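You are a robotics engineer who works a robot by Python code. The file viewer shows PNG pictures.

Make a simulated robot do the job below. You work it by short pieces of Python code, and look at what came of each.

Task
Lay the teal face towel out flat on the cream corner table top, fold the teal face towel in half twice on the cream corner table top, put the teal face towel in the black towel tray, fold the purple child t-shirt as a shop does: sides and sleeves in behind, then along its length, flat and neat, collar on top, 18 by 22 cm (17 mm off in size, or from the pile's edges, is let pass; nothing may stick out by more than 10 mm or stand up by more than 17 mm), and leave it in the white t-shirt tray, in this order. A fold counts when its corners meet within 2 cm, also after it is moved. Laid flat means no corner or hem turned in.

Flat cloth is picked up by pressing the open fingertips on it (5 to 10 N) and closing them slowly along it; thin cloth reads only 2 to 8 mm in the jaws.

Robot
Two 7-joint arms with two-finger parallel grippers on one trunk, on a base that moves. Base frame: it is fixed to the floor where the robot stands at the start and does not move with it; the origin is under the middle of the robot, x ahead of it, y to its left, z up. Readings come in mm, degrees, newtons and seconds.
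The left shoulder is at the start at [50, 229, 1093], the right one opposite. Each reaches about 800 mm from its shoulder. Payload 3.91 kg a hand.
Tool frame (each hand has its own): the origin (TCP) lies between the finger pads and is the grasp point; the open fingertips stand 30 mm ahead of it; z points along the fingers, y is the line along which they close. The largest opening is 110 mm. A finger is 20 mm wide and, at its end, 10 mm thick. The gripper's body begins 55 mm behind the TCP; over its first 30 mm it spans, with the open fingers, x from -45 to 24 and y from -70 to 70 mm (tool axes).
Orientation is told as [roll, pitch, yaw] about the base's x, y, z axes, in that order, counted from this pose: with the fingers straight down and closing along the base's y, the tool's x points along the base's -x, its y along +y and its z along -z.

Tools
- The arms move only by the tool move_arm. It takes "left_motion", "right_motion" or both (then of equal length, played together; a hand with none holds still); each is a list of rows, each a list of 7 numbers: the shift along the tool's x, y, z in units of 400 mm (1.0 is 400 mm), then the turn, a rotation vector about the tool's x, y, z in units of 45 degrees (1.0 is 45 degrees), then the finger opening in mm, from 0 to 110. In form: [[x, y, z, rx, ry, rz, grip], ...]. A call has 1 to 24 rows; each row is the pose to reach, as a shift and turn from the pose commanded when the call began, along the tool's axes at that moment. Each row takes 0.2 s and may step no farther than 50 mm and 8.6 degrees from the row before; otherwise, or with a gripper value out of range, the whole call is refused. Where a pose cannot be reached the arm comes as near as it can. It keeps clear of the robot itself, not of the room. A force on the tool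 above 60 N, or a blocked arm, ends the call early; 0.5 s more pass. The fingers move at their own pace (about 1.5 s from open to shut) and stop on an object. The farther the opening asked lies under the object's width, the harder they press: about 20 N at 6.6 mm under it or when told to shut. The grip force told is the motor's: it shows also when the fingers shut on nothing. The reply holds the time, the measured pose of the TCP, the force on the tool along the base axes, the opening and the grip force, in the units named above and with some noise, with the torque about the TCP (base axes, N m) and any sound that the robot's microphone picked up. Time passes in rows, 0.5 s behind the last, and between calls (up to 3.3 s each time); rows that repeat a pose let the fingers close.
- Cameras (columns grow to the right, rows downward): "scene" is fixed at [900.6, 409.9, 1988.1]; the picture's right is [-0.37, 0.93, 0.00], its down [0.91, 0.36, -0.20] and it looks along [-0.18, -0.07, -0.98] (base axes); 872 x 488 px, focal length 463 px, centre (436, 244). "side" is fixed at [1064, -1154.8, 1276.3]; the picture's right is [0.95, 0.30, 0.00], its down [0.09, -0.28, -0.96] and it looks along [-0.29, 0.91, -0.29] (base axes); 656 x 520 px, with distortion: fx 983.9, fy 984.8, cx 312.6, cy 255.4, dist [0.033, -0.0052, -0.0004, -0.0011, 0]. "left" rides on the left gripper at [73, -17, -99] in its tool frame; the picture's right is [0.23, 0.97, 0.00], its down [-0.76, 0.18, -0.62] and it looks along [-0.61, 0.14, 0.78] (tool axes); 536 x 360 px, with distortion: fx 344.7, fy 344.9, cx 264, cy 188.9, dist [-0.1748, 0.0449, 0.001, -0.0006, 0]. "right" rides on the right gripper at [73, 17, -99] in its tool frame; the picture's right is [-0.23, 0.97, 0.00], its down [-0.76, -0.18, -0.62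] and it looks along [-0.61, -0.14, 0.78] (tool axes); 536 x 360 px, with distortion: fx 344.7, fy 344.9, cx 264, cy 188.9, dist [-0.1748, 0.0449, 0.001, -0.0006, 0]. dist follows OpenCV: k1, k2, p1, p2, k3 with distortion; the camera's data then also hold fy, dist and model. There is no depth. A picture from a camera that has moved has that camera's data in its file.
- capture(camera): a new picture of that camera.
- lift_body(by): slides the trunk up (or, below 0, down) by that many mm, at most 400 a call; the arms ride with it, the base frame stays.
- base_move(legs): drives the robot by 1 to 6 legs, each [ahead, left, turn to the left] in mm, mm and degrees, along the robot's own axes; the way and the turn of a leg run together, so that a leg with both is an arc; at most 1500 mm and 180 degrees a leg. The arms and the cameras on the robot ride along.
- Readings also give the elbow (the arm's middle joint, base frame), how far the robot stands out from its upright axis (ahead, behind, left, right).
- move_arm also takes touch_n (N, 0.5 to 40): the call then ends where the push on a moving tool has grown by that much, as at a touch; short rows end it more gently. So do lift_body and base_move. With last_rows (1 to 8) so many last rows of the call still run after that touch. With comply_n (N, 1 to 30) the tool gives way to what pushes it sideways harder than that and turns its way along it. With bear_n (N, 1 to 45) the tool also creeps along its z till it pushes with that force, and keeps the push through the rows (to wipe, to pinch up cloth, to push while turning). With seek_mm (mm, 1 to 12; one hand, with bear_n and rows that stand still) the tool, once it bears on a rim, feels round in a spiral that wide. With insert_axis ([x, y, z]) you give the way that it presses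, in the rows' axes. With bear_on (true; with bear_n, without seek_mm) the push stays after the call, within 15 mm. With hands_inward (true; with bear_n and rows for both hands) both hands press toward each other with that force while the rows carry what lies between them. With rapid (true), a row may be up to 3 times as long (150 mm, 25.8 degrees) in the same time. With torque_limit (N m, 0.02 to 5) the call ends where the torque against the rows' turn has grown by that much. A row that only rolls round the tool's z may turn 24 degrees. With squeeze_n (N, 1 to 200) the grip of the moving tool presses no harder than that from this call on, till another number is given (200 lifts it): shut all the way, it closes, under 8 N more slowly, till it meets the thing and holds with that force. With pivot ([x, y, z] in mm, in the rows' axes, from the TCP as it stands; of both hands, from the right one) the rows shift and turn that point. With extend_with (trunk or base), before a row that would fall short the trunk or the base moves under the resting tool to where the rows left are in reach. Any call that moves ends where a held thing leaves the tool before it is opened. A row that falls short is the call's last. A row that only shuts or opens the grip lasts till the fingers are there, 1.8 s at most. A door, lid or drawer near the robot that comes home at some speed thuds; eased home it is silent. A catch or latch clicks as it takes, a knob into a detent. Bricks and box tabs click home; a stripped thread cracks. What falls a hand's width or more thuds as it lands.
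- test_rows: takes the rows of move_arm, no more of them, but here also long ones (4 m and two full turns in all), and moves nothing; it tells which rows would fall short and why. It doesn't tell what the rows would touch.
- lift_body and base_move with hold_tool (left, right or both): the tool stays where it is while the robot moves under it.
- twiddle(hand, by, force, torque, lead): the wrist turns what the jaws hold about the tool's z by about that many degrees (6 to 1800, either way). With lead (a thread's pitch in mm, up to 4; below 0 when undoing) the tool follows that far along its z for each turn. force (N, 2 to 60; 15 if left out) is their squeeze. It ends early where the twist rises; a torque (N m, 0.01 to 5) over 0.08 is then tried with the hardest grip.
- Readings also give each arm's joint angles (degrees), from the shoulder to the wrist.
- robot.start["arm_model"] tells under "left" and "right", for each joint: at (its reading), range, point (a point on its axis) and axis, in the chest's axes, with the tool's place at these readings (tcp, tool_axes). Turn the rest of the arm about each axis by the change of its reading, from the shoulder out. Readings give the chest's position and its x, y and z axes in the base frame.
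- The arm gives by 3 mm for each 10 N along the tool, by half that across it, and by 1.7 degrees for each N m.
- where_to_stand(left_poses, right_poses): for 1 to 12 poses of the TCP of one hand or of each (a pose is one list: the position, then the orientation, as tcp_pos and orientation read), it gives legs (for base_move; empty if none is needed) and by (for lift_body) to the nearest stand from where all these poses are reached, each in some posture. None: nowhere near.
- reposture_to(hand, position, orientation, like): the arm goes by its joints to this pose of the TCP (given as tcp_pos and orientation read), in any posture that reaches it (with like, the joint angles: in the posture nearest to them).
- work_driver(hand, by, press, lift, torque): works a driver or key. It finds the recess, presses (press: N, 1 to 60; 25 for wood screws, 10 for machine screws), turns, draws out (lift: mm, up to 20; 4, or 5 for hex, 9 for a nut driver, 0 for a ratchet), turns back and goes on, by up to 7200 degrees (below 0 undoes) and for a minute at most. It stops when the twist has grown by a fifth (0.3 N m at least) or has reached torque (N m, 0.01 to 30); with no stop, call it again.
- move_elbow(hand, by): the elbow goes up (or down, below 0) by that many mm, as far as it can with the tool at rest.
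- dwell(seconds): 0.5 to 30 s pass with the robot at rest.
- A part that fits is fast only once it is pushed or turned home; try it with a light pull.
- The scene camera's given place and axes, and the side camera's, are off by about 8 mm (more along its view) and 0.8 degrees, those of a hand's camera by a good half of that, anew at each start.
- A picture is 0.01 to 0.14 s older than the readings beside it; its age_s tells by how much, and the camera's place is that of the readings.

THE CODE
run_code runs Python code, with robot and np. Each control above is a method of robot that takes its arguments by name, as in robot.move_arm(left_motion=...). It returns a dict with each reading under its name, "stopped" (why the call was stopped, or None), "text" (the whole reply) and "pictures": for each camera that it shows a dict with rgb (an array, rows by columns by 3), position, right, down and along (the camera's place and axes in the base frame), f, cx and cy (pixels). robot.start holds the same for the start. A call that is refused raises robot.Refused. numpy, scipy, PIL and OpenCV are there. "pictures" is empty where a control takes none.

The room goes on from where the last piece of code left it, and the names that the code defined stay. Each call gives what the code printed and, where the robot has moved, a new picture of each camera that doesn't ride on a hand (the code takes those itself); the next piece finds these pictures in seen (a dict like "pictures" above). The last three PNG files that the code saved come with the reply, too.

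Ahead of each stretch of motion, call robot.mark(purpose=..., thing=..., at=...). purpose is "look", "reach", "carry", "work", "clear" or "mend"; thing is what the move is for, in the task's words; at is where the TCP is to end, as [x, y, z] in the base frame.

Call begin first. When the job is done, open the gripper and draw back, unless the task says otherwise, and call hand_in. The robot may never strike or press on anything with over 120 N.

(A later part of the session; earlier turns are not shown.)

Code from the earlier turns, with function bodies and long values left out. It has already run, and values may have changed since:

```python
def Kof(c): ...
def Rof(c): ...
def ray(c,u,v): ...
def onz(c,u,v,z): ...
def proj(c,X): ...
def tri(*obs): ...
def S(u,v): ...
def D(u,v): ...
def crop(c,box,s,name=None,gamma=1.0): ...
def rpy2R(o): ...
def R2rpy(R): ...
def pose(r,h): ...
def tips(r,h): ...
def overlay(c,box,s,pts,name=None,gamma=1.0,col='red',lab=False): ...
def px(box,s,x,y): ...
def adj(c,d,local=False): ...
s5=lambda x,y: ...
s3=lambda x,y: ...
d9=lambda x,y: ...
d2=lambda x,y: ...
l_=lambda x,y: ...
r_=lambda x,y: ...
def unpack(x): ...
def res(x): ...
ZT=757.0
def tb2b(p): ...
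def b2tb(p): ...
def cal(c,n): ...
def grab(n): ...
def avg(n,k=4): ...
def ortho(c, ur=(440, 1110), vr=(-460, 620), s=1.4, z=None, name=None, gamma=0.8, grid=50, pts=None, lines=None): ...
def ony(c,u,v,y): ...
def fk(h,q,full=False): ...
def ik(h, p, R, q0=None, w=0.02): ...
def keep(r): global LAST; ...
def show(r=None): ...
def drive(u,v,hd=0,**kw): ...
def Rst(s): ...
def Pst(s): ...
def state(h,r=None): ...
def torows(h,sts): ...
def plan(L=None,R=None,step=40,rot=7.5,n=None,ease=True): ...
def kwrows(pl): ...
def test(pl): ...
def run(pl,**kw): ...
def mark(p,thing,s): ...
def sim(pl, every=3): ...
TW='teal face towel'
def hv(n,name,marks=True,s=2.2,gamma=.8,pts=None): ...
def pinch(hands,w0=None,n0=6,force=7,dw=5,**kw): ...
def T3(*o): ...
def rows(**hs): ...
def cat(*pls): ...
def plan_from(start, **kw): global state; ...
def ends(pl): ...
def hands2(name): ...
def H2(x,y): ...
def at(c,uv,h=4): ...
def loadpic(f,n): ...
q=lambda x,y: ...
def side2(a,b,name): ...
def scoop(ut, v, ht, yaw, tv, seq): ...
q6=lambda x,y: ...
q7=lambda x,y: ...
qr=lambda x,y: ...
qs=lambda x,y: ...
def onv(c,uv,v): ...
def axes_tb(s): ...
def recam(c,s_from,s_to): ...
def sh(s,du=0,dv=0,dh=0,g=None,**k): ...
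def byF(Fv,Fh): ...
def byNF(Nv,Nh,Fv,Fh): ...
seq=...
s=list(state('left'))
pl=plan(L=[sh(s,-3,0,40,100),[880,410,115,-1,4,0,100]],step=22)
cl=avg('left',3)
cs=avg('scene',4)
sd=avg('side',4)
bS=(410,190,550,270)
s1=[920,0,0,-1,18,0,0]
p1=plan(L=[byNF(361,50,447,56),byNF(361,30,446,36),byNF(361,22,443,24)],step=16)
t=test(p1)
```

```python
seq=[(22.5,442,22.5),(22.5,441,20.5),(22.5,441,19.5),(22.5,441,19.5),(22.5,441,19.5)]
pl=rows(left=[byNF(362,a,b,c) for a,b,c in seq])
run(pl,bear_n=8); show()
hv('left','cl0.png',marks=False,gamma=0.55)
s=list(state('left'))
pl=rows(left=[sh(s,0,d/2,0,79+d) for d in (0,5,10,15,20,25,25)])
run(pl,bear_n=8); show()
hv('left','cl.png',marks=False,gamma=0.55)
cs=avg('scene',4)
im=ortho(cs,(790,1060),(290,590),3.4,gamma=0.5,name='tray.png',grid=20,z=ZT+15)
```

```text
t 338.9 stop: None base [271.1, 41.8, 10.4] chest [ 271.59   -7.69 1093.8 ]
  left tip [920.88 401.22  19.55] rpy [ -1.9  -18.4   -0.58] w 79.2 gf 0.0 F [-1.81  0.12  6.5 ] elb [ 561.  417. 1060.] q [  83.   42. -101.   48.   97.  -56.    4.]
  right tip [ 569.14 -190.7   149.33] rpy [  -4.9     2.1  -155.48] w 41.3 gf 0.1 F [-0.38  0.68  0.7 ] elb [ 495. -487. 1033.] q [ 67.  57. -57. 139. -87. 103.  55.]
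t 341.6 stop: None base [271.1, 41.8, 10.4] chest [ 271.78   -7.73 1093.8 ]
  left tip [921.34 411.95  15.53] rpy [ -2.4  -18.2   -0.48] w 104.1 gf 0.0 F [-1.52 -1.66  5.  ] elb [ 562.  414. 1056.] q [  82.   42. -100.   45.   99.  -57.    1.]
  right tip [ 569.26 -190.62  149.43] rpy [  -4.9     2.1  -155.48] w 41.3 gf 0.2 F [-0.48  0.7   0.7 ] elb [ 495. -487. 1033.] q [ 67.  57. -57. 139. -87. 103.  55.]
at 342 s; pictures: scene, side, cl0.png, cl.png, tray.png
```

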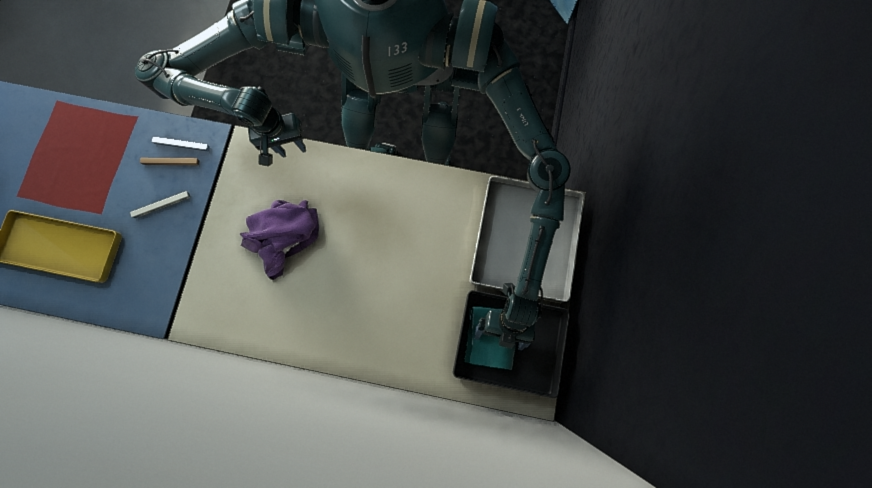

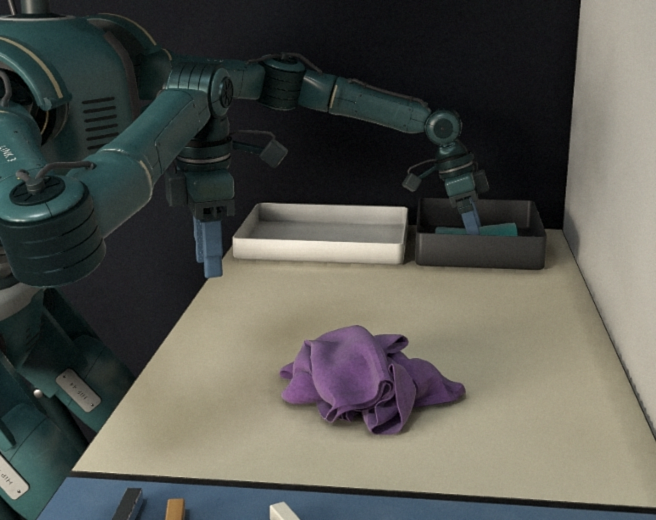

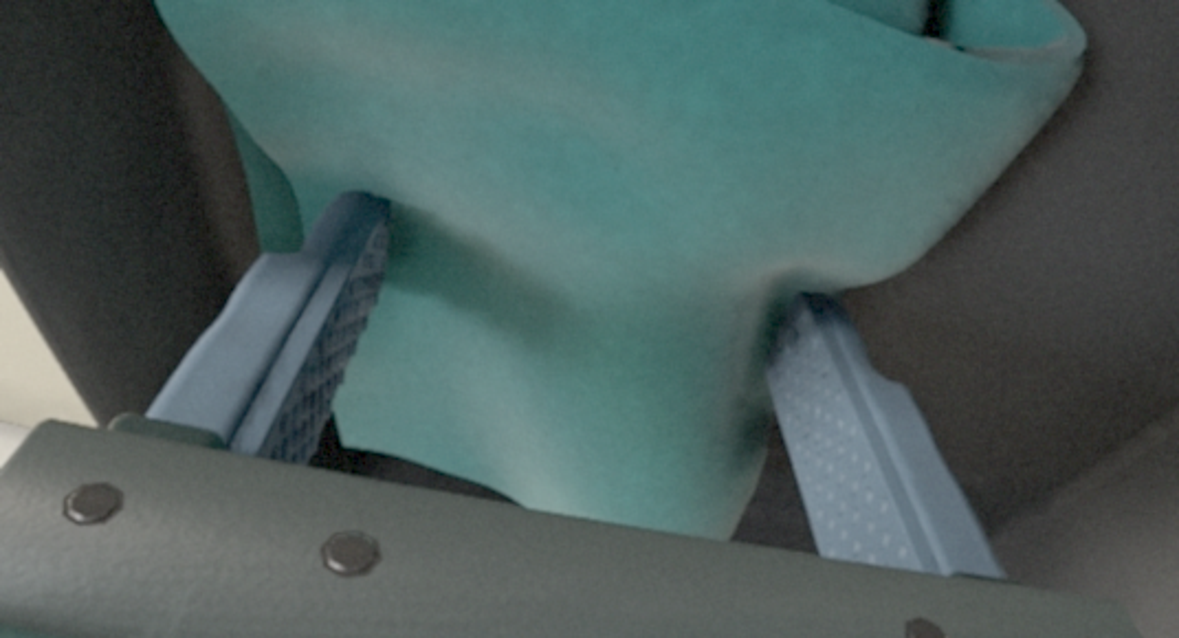

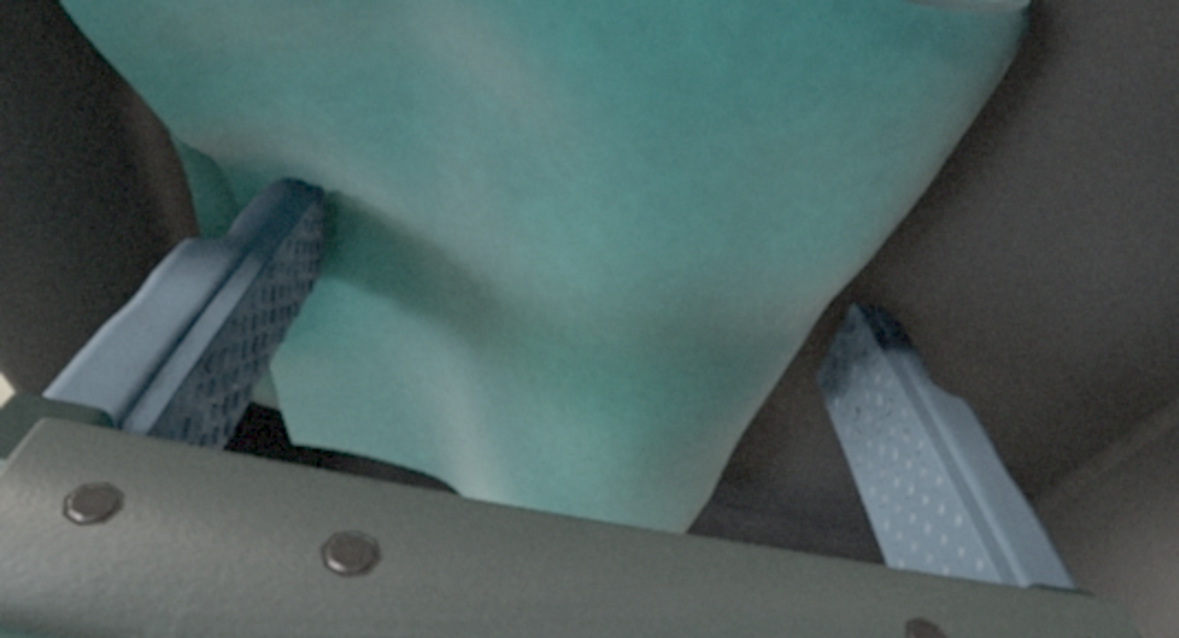

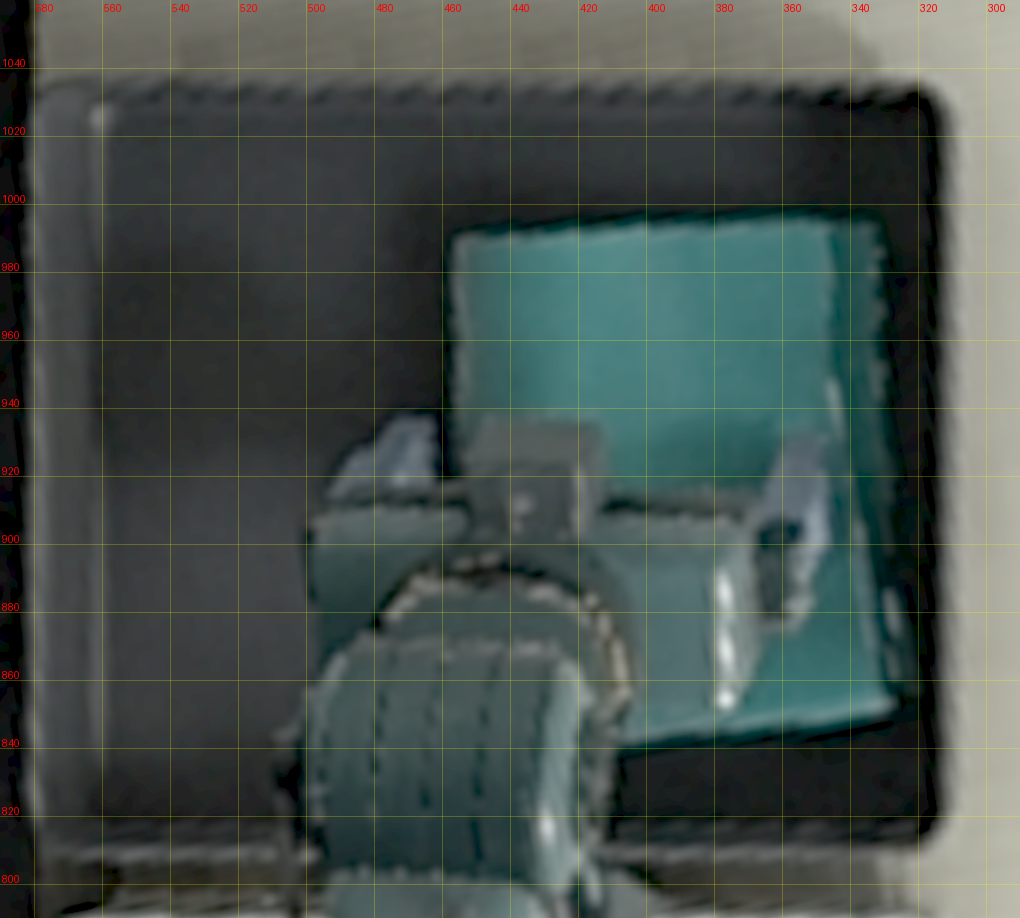

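```python
s=list(state('left')); h0=s[2]+2.2
def byNw(Nv,w,th,u=921,tu=18.2,g=None):
    return [u,Nv+w/2*np.cos(np.radians(th)),h0+w/2*np.sin(np.radians(th)),-0.5,tu,th,w if g is None else g]
seq=[(360,98,-2),(367,91,-1.5),(375,83,-1),(383,75,-0.5),(391,67,0),(399,59,0),(407,51,0),(415,43,0),(423,35,0),(430,28,0),(434,25,0)]
seq2=[(440,25,1),(450,25,2),(462,25,3),(474,25,4),(484,25,4.5),(489,25,5)]
pl=rows(left=[byNw(*q_) for q_ in seq]+[byNw(*q_,u=921-i,tu=18.2+0.5*i) for i,q_ in enumerate(seq2)])
t=test(pl); print(t['text'][:300])
if 'every row' in t['text']:
    mark('mend',TW,pl['left'][-1])
    run(pl,bear_n=5); show()
    hv('left','cl.png',marks=False,gamma=0.55)
    cs=avg('scene',4)
    im=ortho(cs,(790,1060),(290,590),3.4,gamma=0.5,name='tray.png',grid=20,z=ZT+15)
```

```text
17 rows; every row is in reach
every row is in reach
t 345.4 stop: None base [271.2, 41.8, 10.4] chest [ 271.8    -7.63 1093.7 ]
  left tip [916.39 500.95  20.53] rpy [  5.1  -20.6   -1.48] w 26.5 gf 5.9 F [-0.58 -1.52  4.6 ] elb [ 553.  425. 1052.] q [ 80.  45. -98.  38.  95. -55.  -7.]
  right tip [ 569.26 -190.62  149.33] rpy [  -4.9     2.1  -155.48] w 41.3 gf 0.1 F [-0.48  0.7   0.8 ] elb [ 495. -487. 1033.] q [ 67.  57. -57. 139. -87. 103.  55.]
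at 346 s; pictures: scene, side, cl.png, tray.png
```

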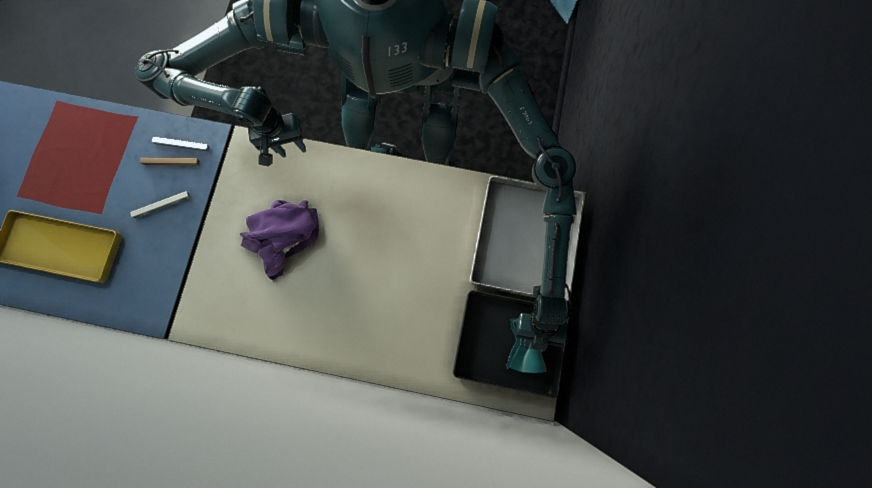

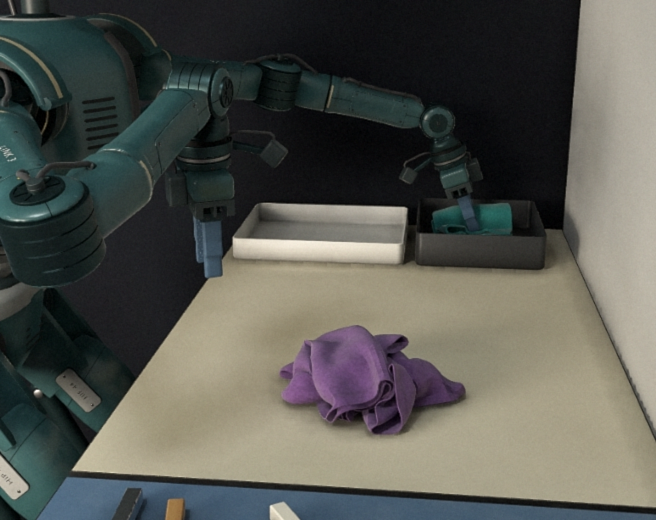

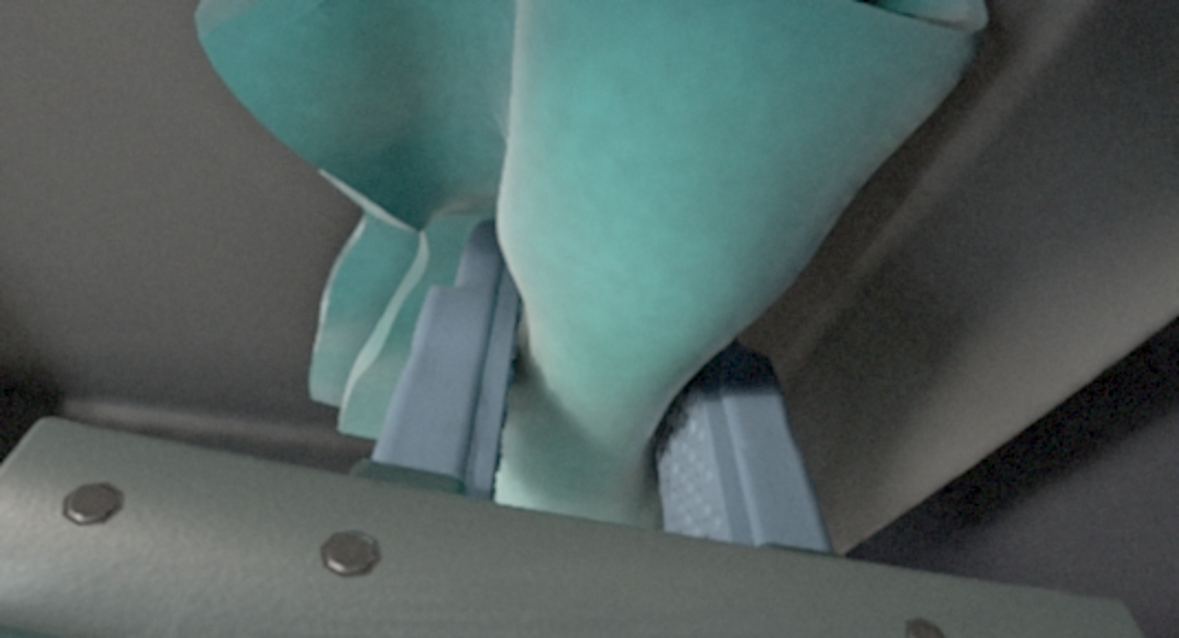

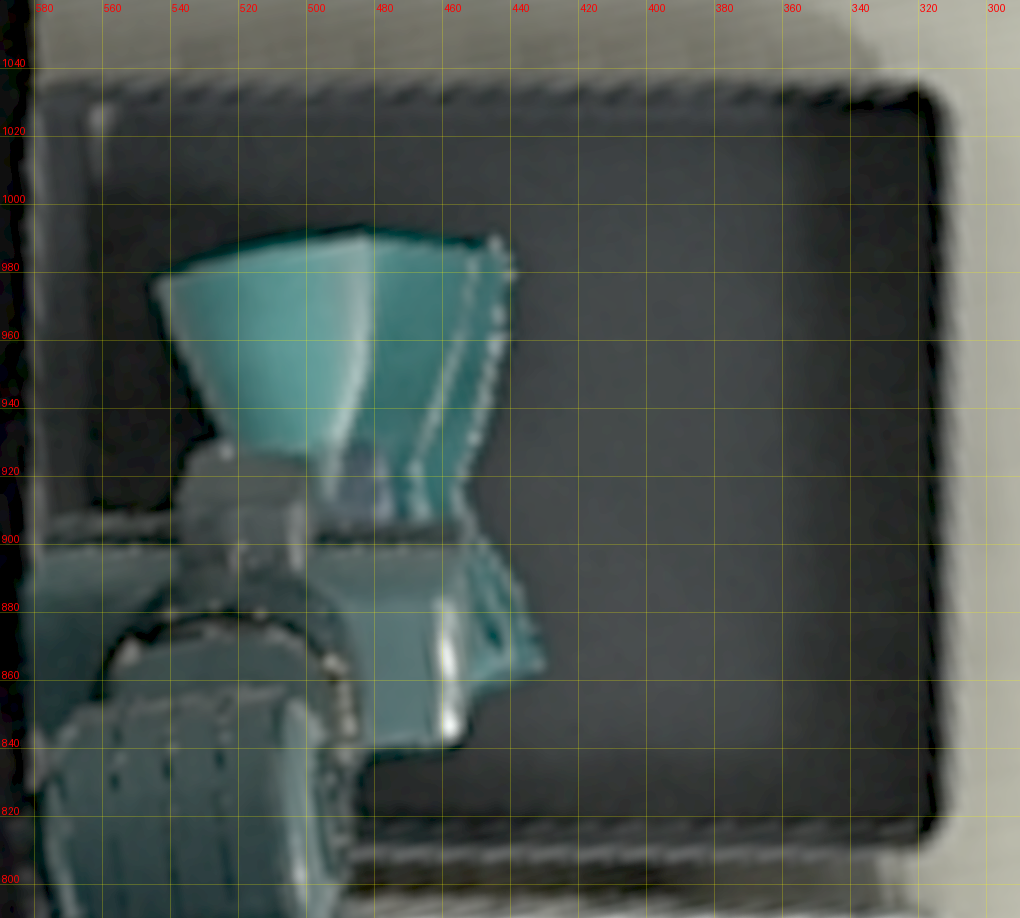

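```python
s=list(state('left')); h0=s[2]-13*np.sin(np.radians(5))+1.5
seq=[(484,32,5),(476,40,5),(467,49,5),(457,59,6),(447,69,7),(437,79,8),(427,89,10),(417,99,12),(408,108,14),(399,108,15),(391,108,15),(385,108,15)]
pl=rows(left=[sh(byNw(*q_,u=916+0.4*i,tu=20.6-0.2*i),dh=(q_[2]-5)*0.1) for i,q_ in enumerate(seq)])
t=test(pl); print(t['text'][:300])
if 'every row' in t['text']:
    mark('work',TW,pl['left'][-1])
    run(pl,bear_n=4); show()
    hv('left','cl.png',marks=False,gamma=0.55)
    cs=avg('scene',4)
    im=ortho(cs,(790,1060),(290,590),3.4,gamma=0.5,name='tray.png',grid=20,z=ZT+15)
    sd=avg('side',4); bS=(410,190,550,270); crop(sd,bS,9,'sd.png',0.7)
```

```text
12 rows; every row is in reach
every row is in reach
t 348.4 stop: None base [271.1, 41.8, 10.4] chest [ 271.62   -7.49 1093.8 ]
  left tip [920.62 439.74  33.28] rpy [ 15.9  -18.1   -3.08] w 107.6 gf 0.1 F [-0.91  1.69  6.1 ] elb [ 564.  415. 1071.] q [  86.   42. -105.   53.   78.  -60.   18.]
  right tip [ 569.19 -190.4   149.43] rpy [  -4.9     2.1  -155.48] w 41.3 gf 0.1 F [-0.35  0.88  0.7 ] elb [ 496. -487. 1033.] q [ 67.  57. -57. 139. -87. 103.  55.]
at 348 s; pictures: scene, side, cl.png, tray.png, sd.png
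```

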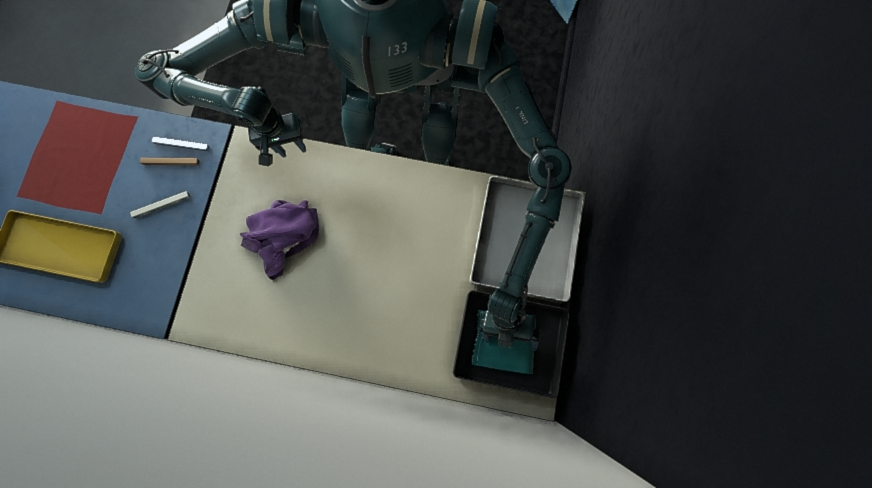

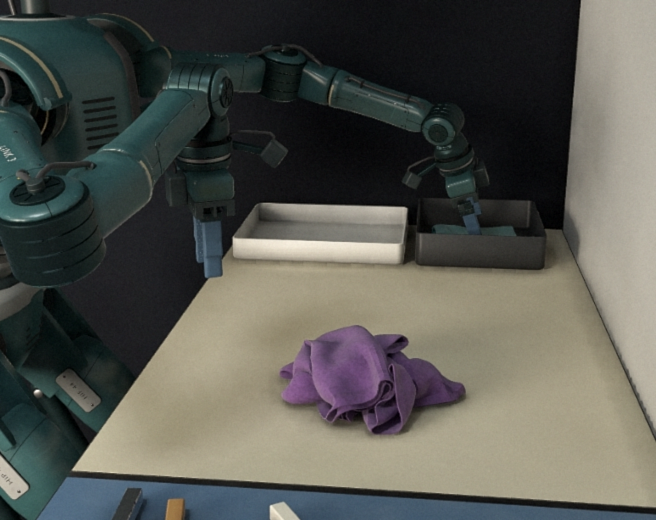

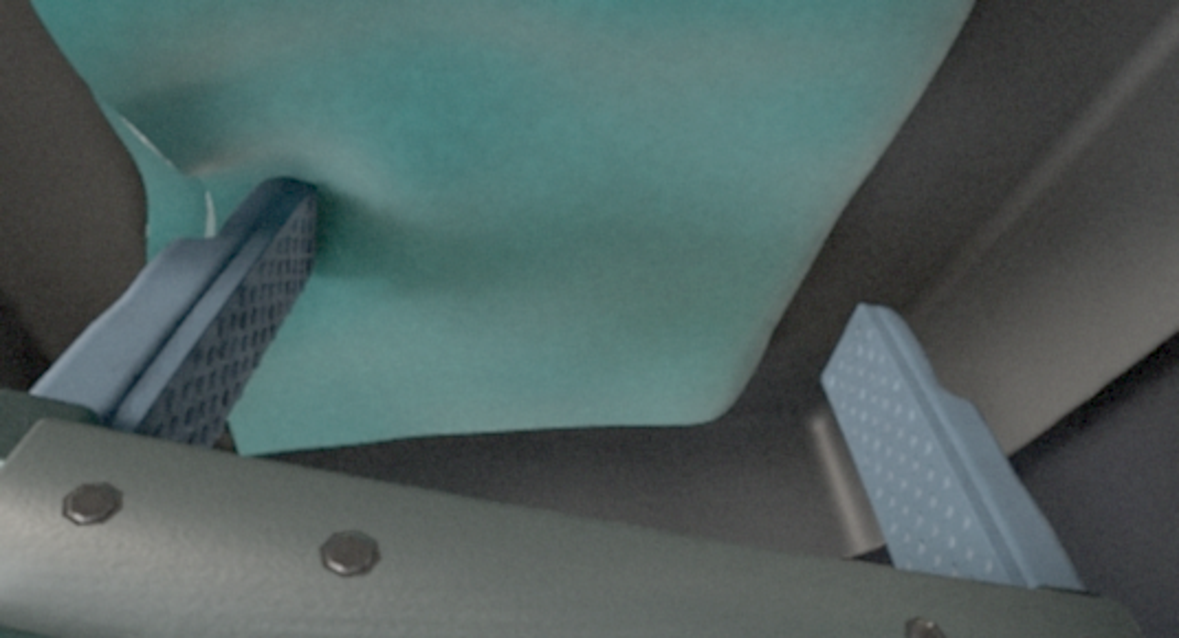

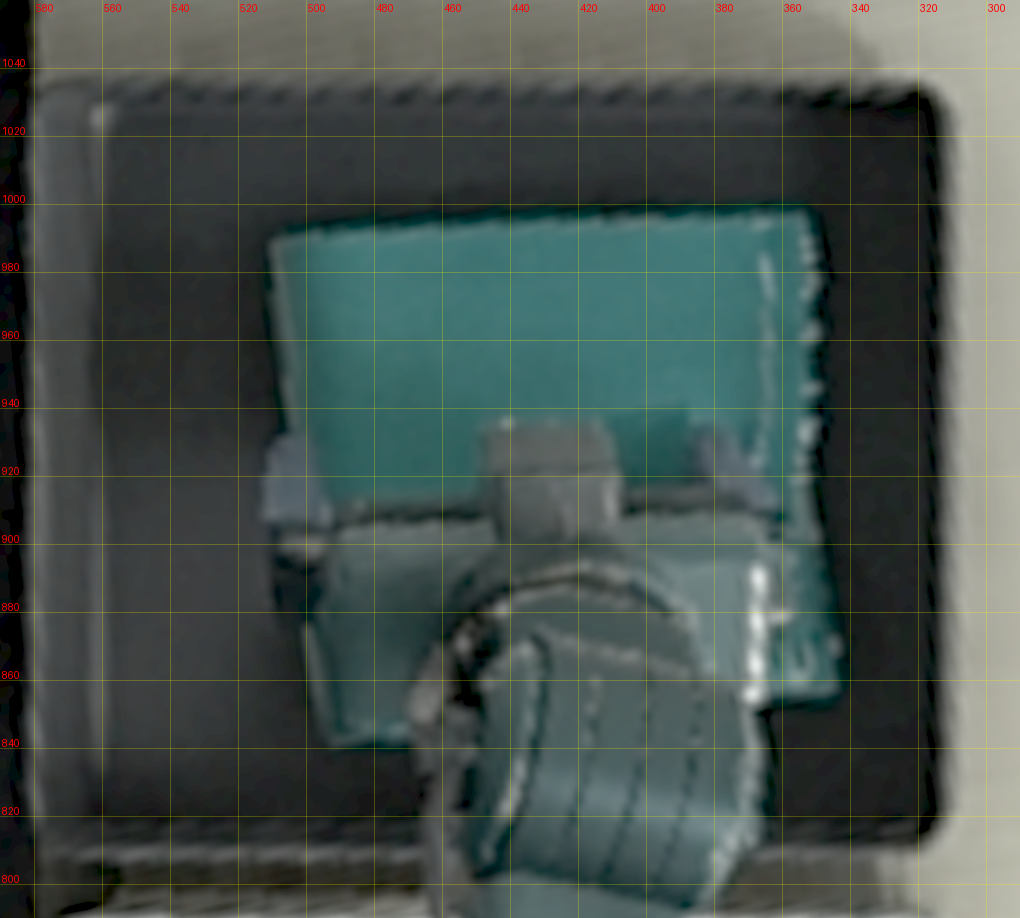

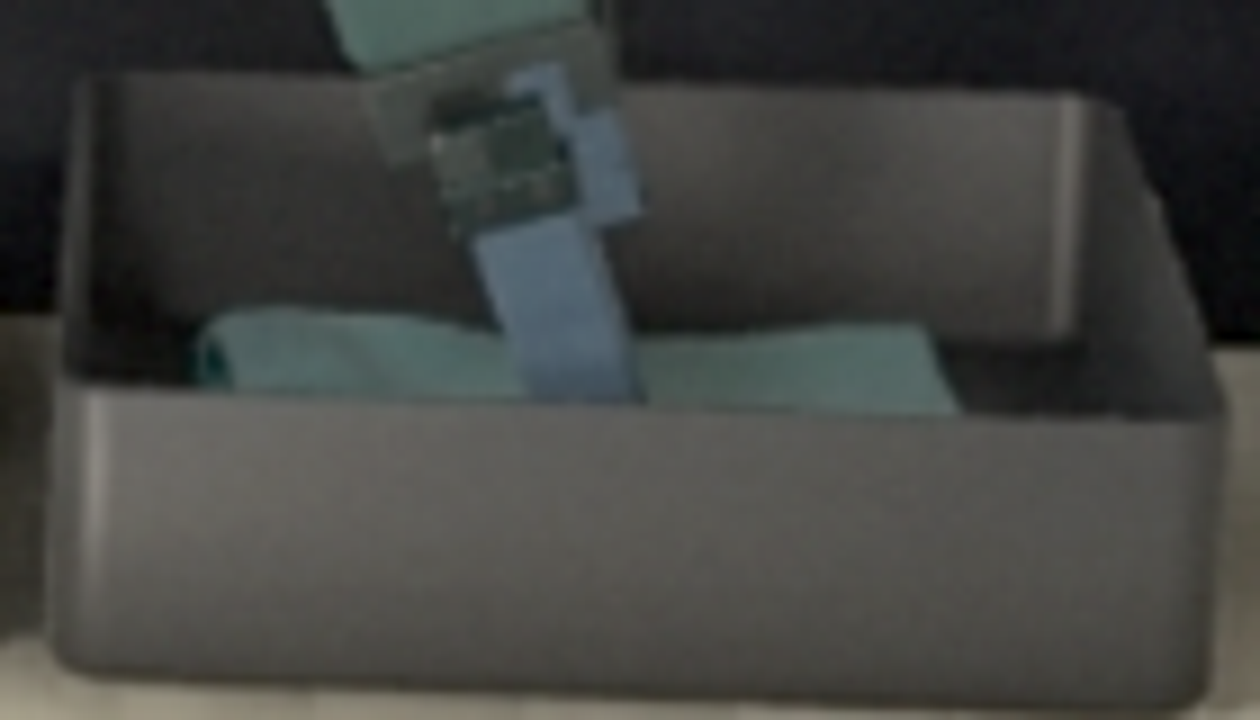

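```python
s=list(state('left'))
pl=plan(L=[sh(s,-4,-3,35,108,tv=10),[930,380,92,35,16,3,108],[955,303,90,78,15,0,108]],step=30)
t=test(pl); print(t['text'][:300])
if 'every row' in t['text']:
    mark('clear',TW,[955,303,90,78,15,0,108])
    run(pl); show()
    cl=avg('left',4); hv('left','cl0.png',marks=False,gamma=0.55)
    cs=avg('scene',4)
    im=ortho(cs,(790,1060),(290,590),3.4,gamma=0.5,name='tray.png',grid=20,z=ZT+15)
```

```text
14 rows; every row is in reach
every row is in reach
t 351.6 stop: None base [271.1, 41.8, 10.4] chest [ 272.25   -7.4  1093.7 ]
  left tip [955.06 301.36  85.41] rpy [-14.5   -3.4   78.52] w 108.4 gf 0.1 F [-0.55  0.3  -0.1 ] elb [ 604.  351. 1084.] q [ 89.  28. -97.  42.  90. -70.  93.]
  right tip [ 569.61 -190.38  149.23] rpy [  -4.9     2.1  -155.48] w 41.3 gf 0.1 F [-0.17  0.74  0.6 ] elb [ 496. -487. 1032.] q [ 67.  57. -57. 139. -87. 103.  55.]
at 352 s; pictures: scene, side, cl0.png, tray.png
```

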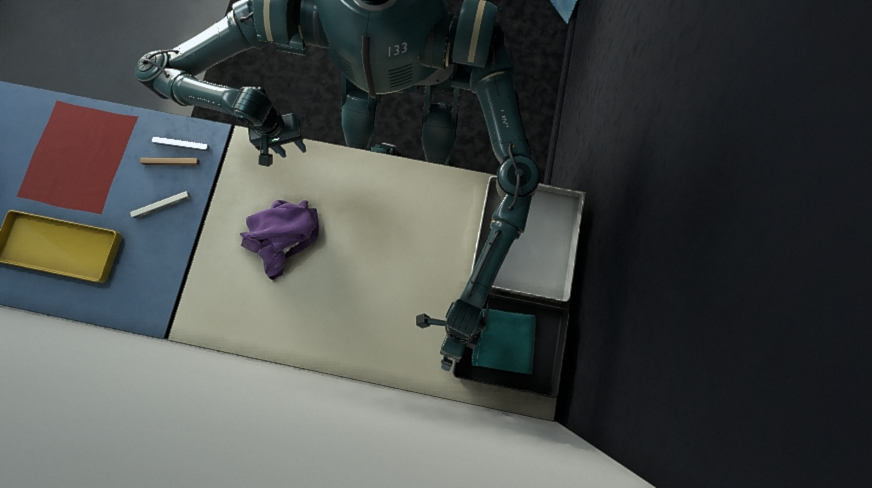

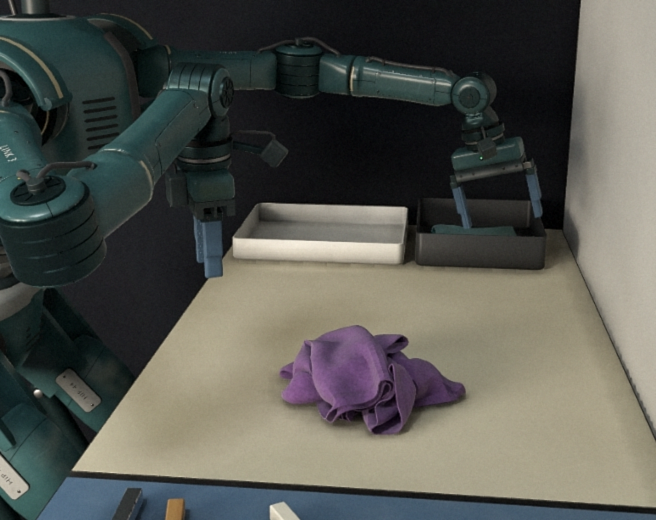

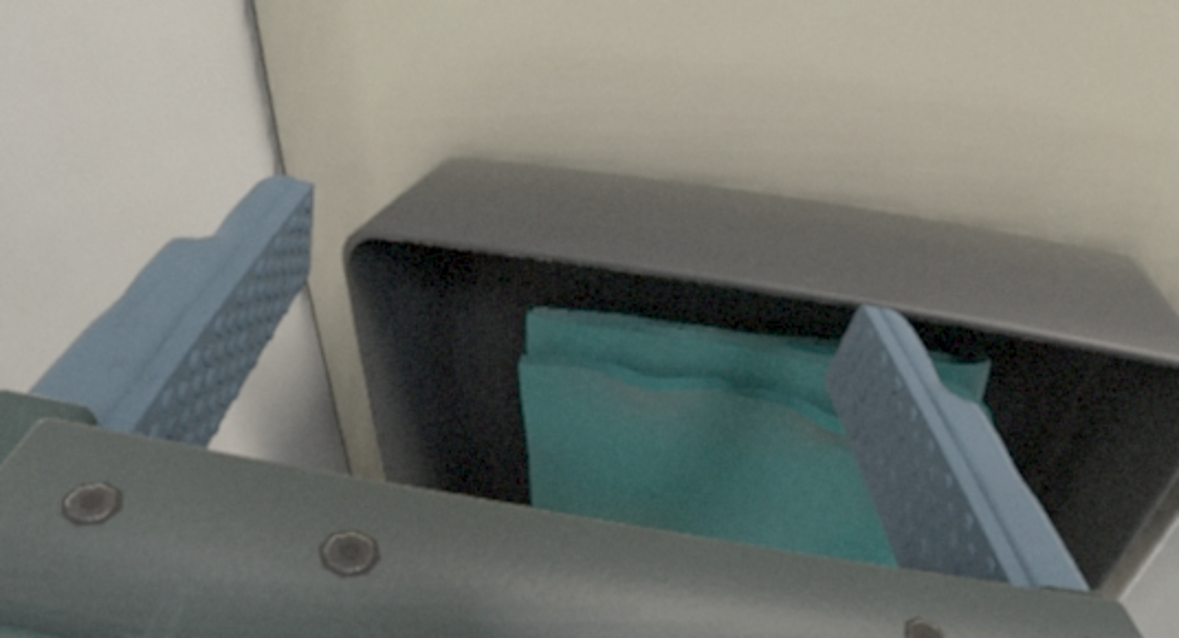

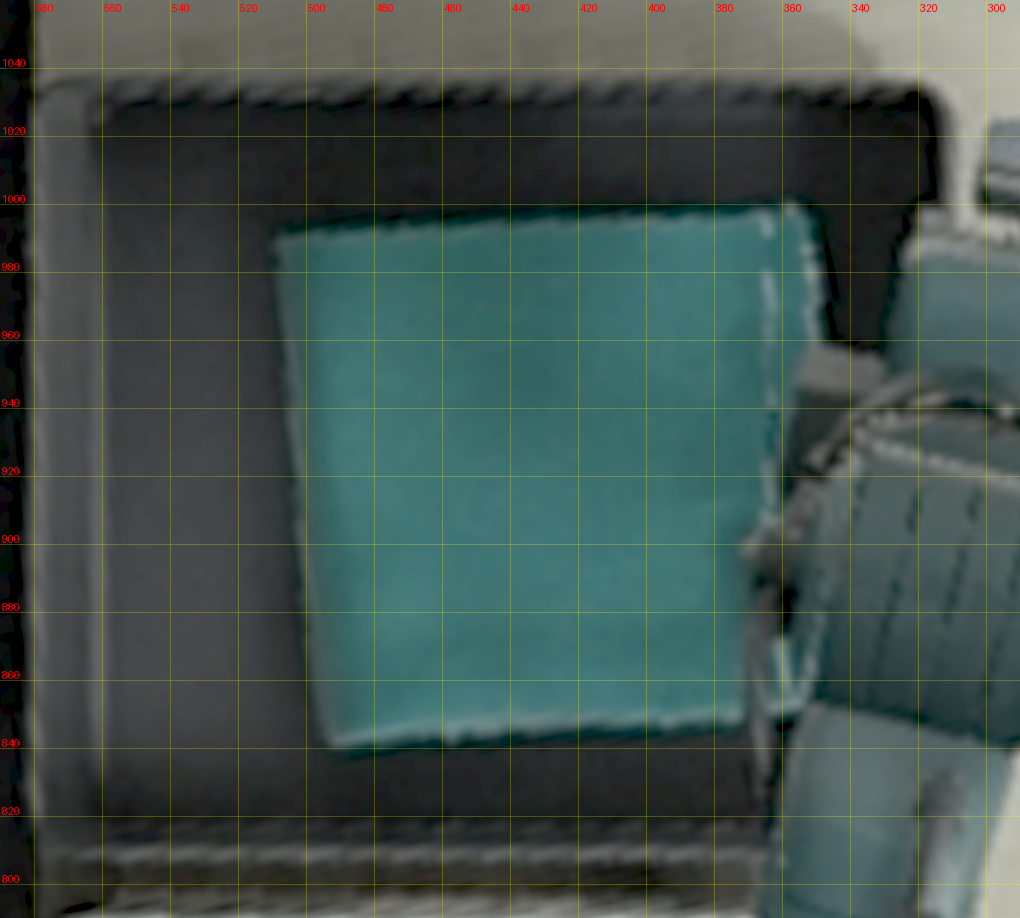

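```python
cl=avg('left',16)
from PIL import Image
b=(225,125,345,200)
a=np.asarray(cl['rgb'])[b[1]:b[3],b[0]:b[2]].astype(float)
g=a[...,1]; g=np.clip((g-10)/(g.max()-10),0,1)**0.9
Image.fromarray((g*255).astype(np.uint8)).resize((1320,825),Image.BICUBIC).save('cl.png')
b2=(370,145,470,205)
a=np.asarray(cl['rgb'])[b2[1]:b2[3],b2[0]:b2[2]].astype(float)
g=a[...,1]; g=np.clip((g-10)/(g.max()-10),0,1)**0.9
Image.fromarray((g*255).astype(np.uint8)).resize((1100,660),Image.BICUBIC).save('cl0.png')
print(b2tb(cl['position']))
```

```text
[925.31 229.53 968.29]
at 352 s; pictures: cl.png, cl0.png
```

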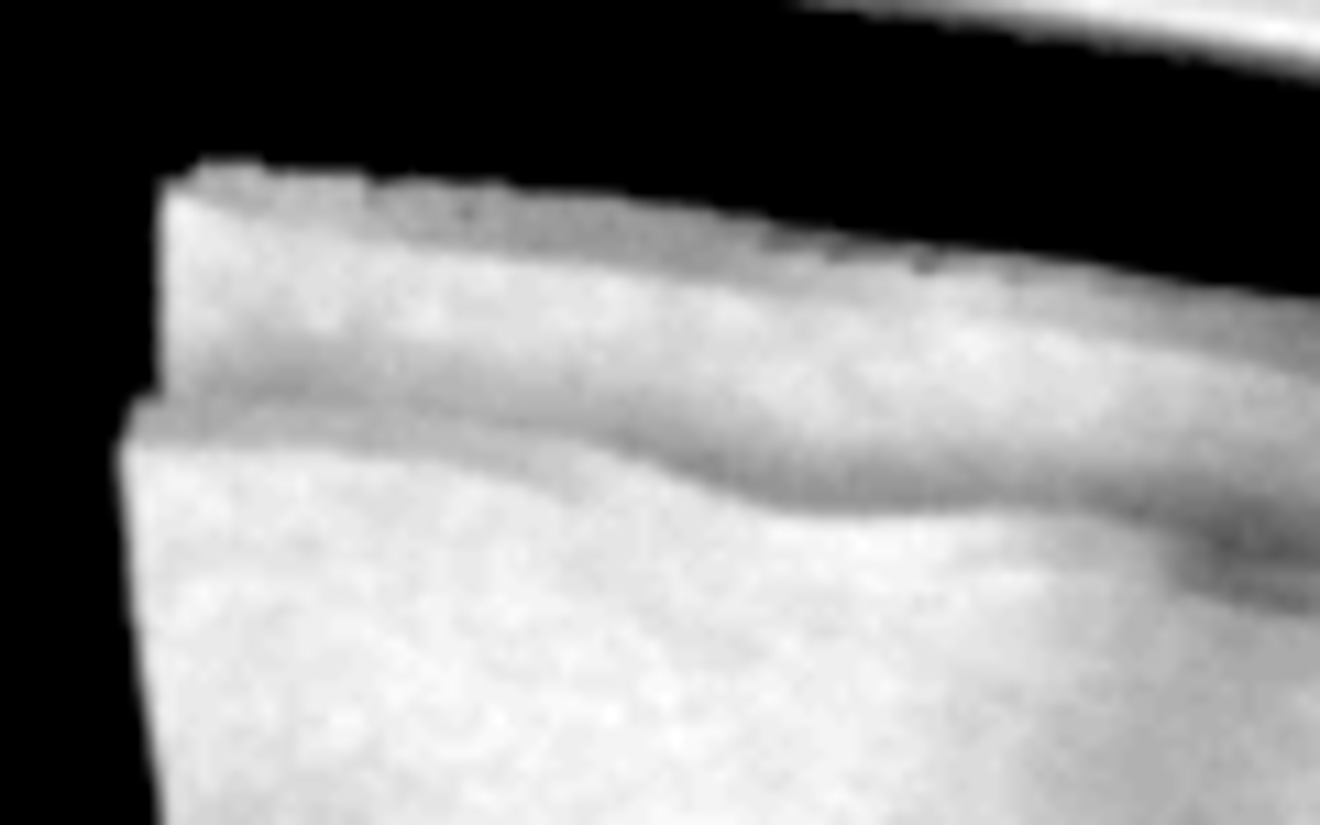

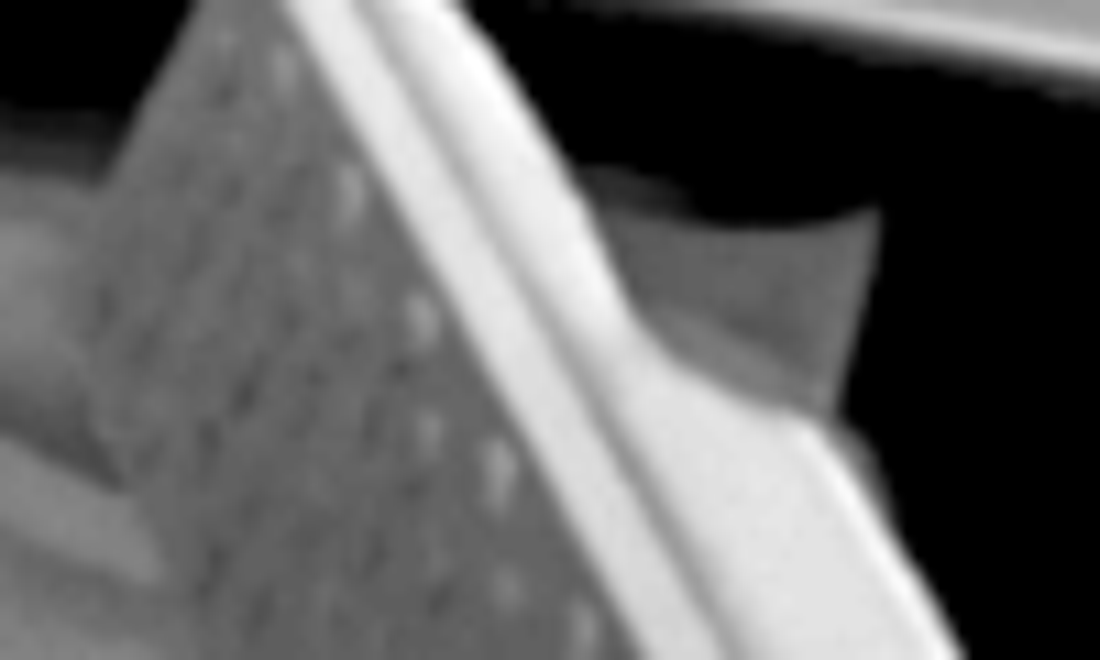

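```python
b=(225,120,465,200)
a=np.asarray(cl['rgb'])[b[1]:b[3],b[0]:b[2]].astype(float)
print(a[15,60],a[25,40],a[40,40])
g=np.clip((a[...,1]-a[...,0]+1)/(a[...,1]+12),0,1); g=g/g.max()
im1=np.clip(a/70,0,1)**0.6
Image.fromarray(np.vstack([(np.dstack([g]*3)*255),im1*255]).astype(np.uint8)).resize((1440,960),Image.BICUBIC).save('cl.png')
for nm,p,h in [('3',(225+165/11,125+185/11),20),('4',(225+125/11,125+430/11),29),('sliver',(225+210/11,125+160/11),10),('sliver',(225+210/11,125+160/11),4)]:
    print(nm,at(cl,p,h))
```

```text
[2. 3. 2.] [20. 38. 39.] [14. 41. 40.]
3 [991.49 352.36]
4 [991.4  364.84]
sliver [991.84 356.34]
sliver [993.82 360.12]
at 352 s; pictures: cl.png
```

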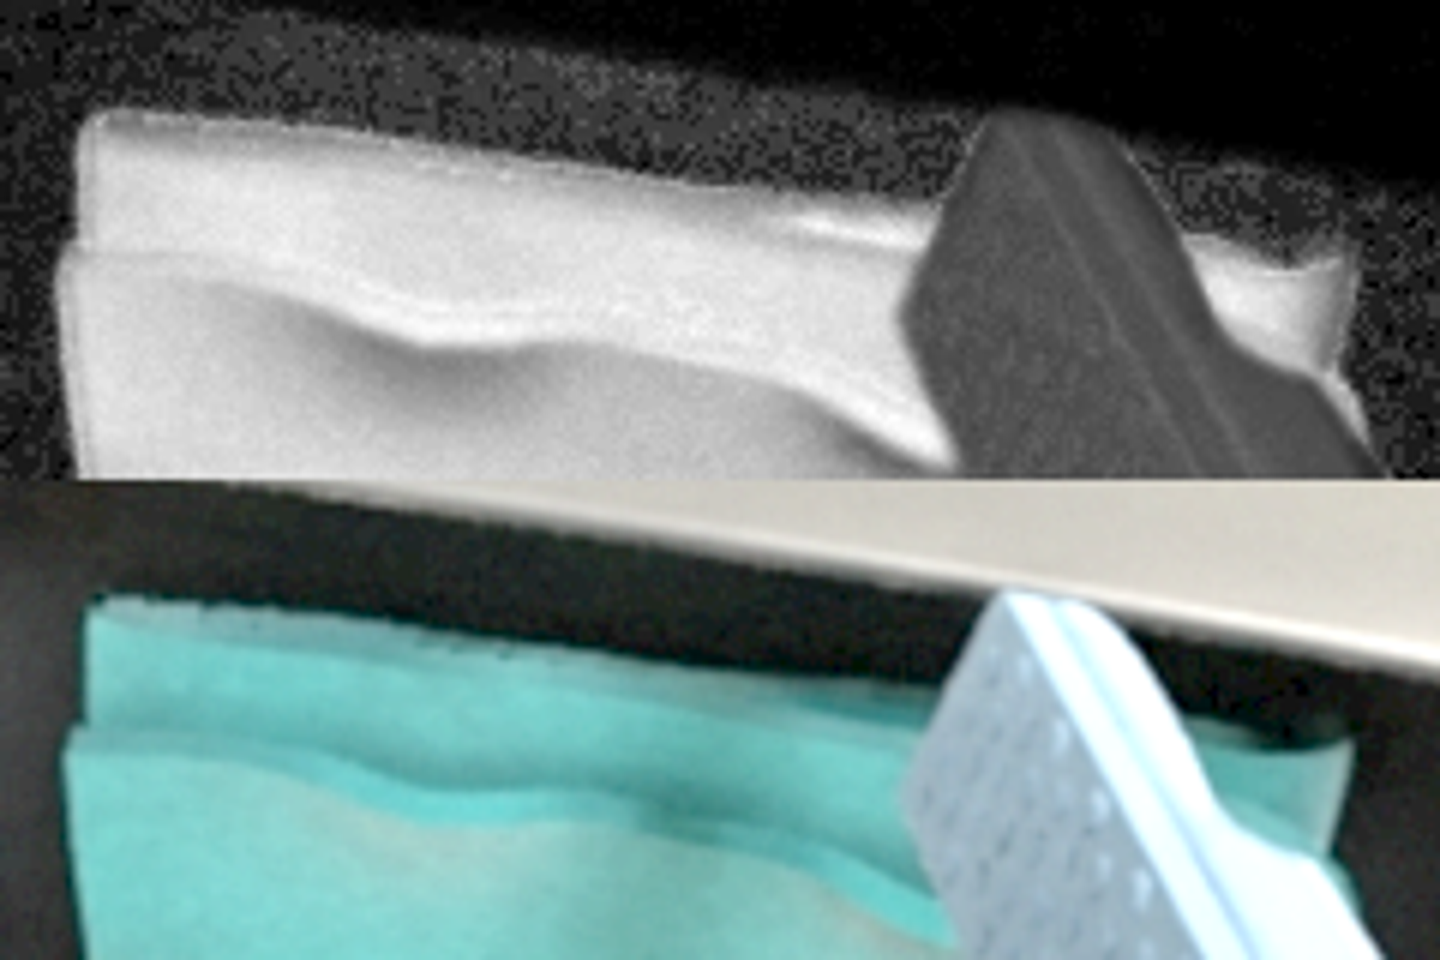

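```python
cs=avg('scene',16); sd=avg('side',16)
im=ortho(cs,(620,920),(-360,-90),3.6,gamma=0.6,name='sc.png',grid=50,z=ZT+40)
bS=(270,315,475,445); crop(sd,bS,7,'sd.png',0.6)
```

```text
at 352 s; pictures: sc.png, sd.png
```

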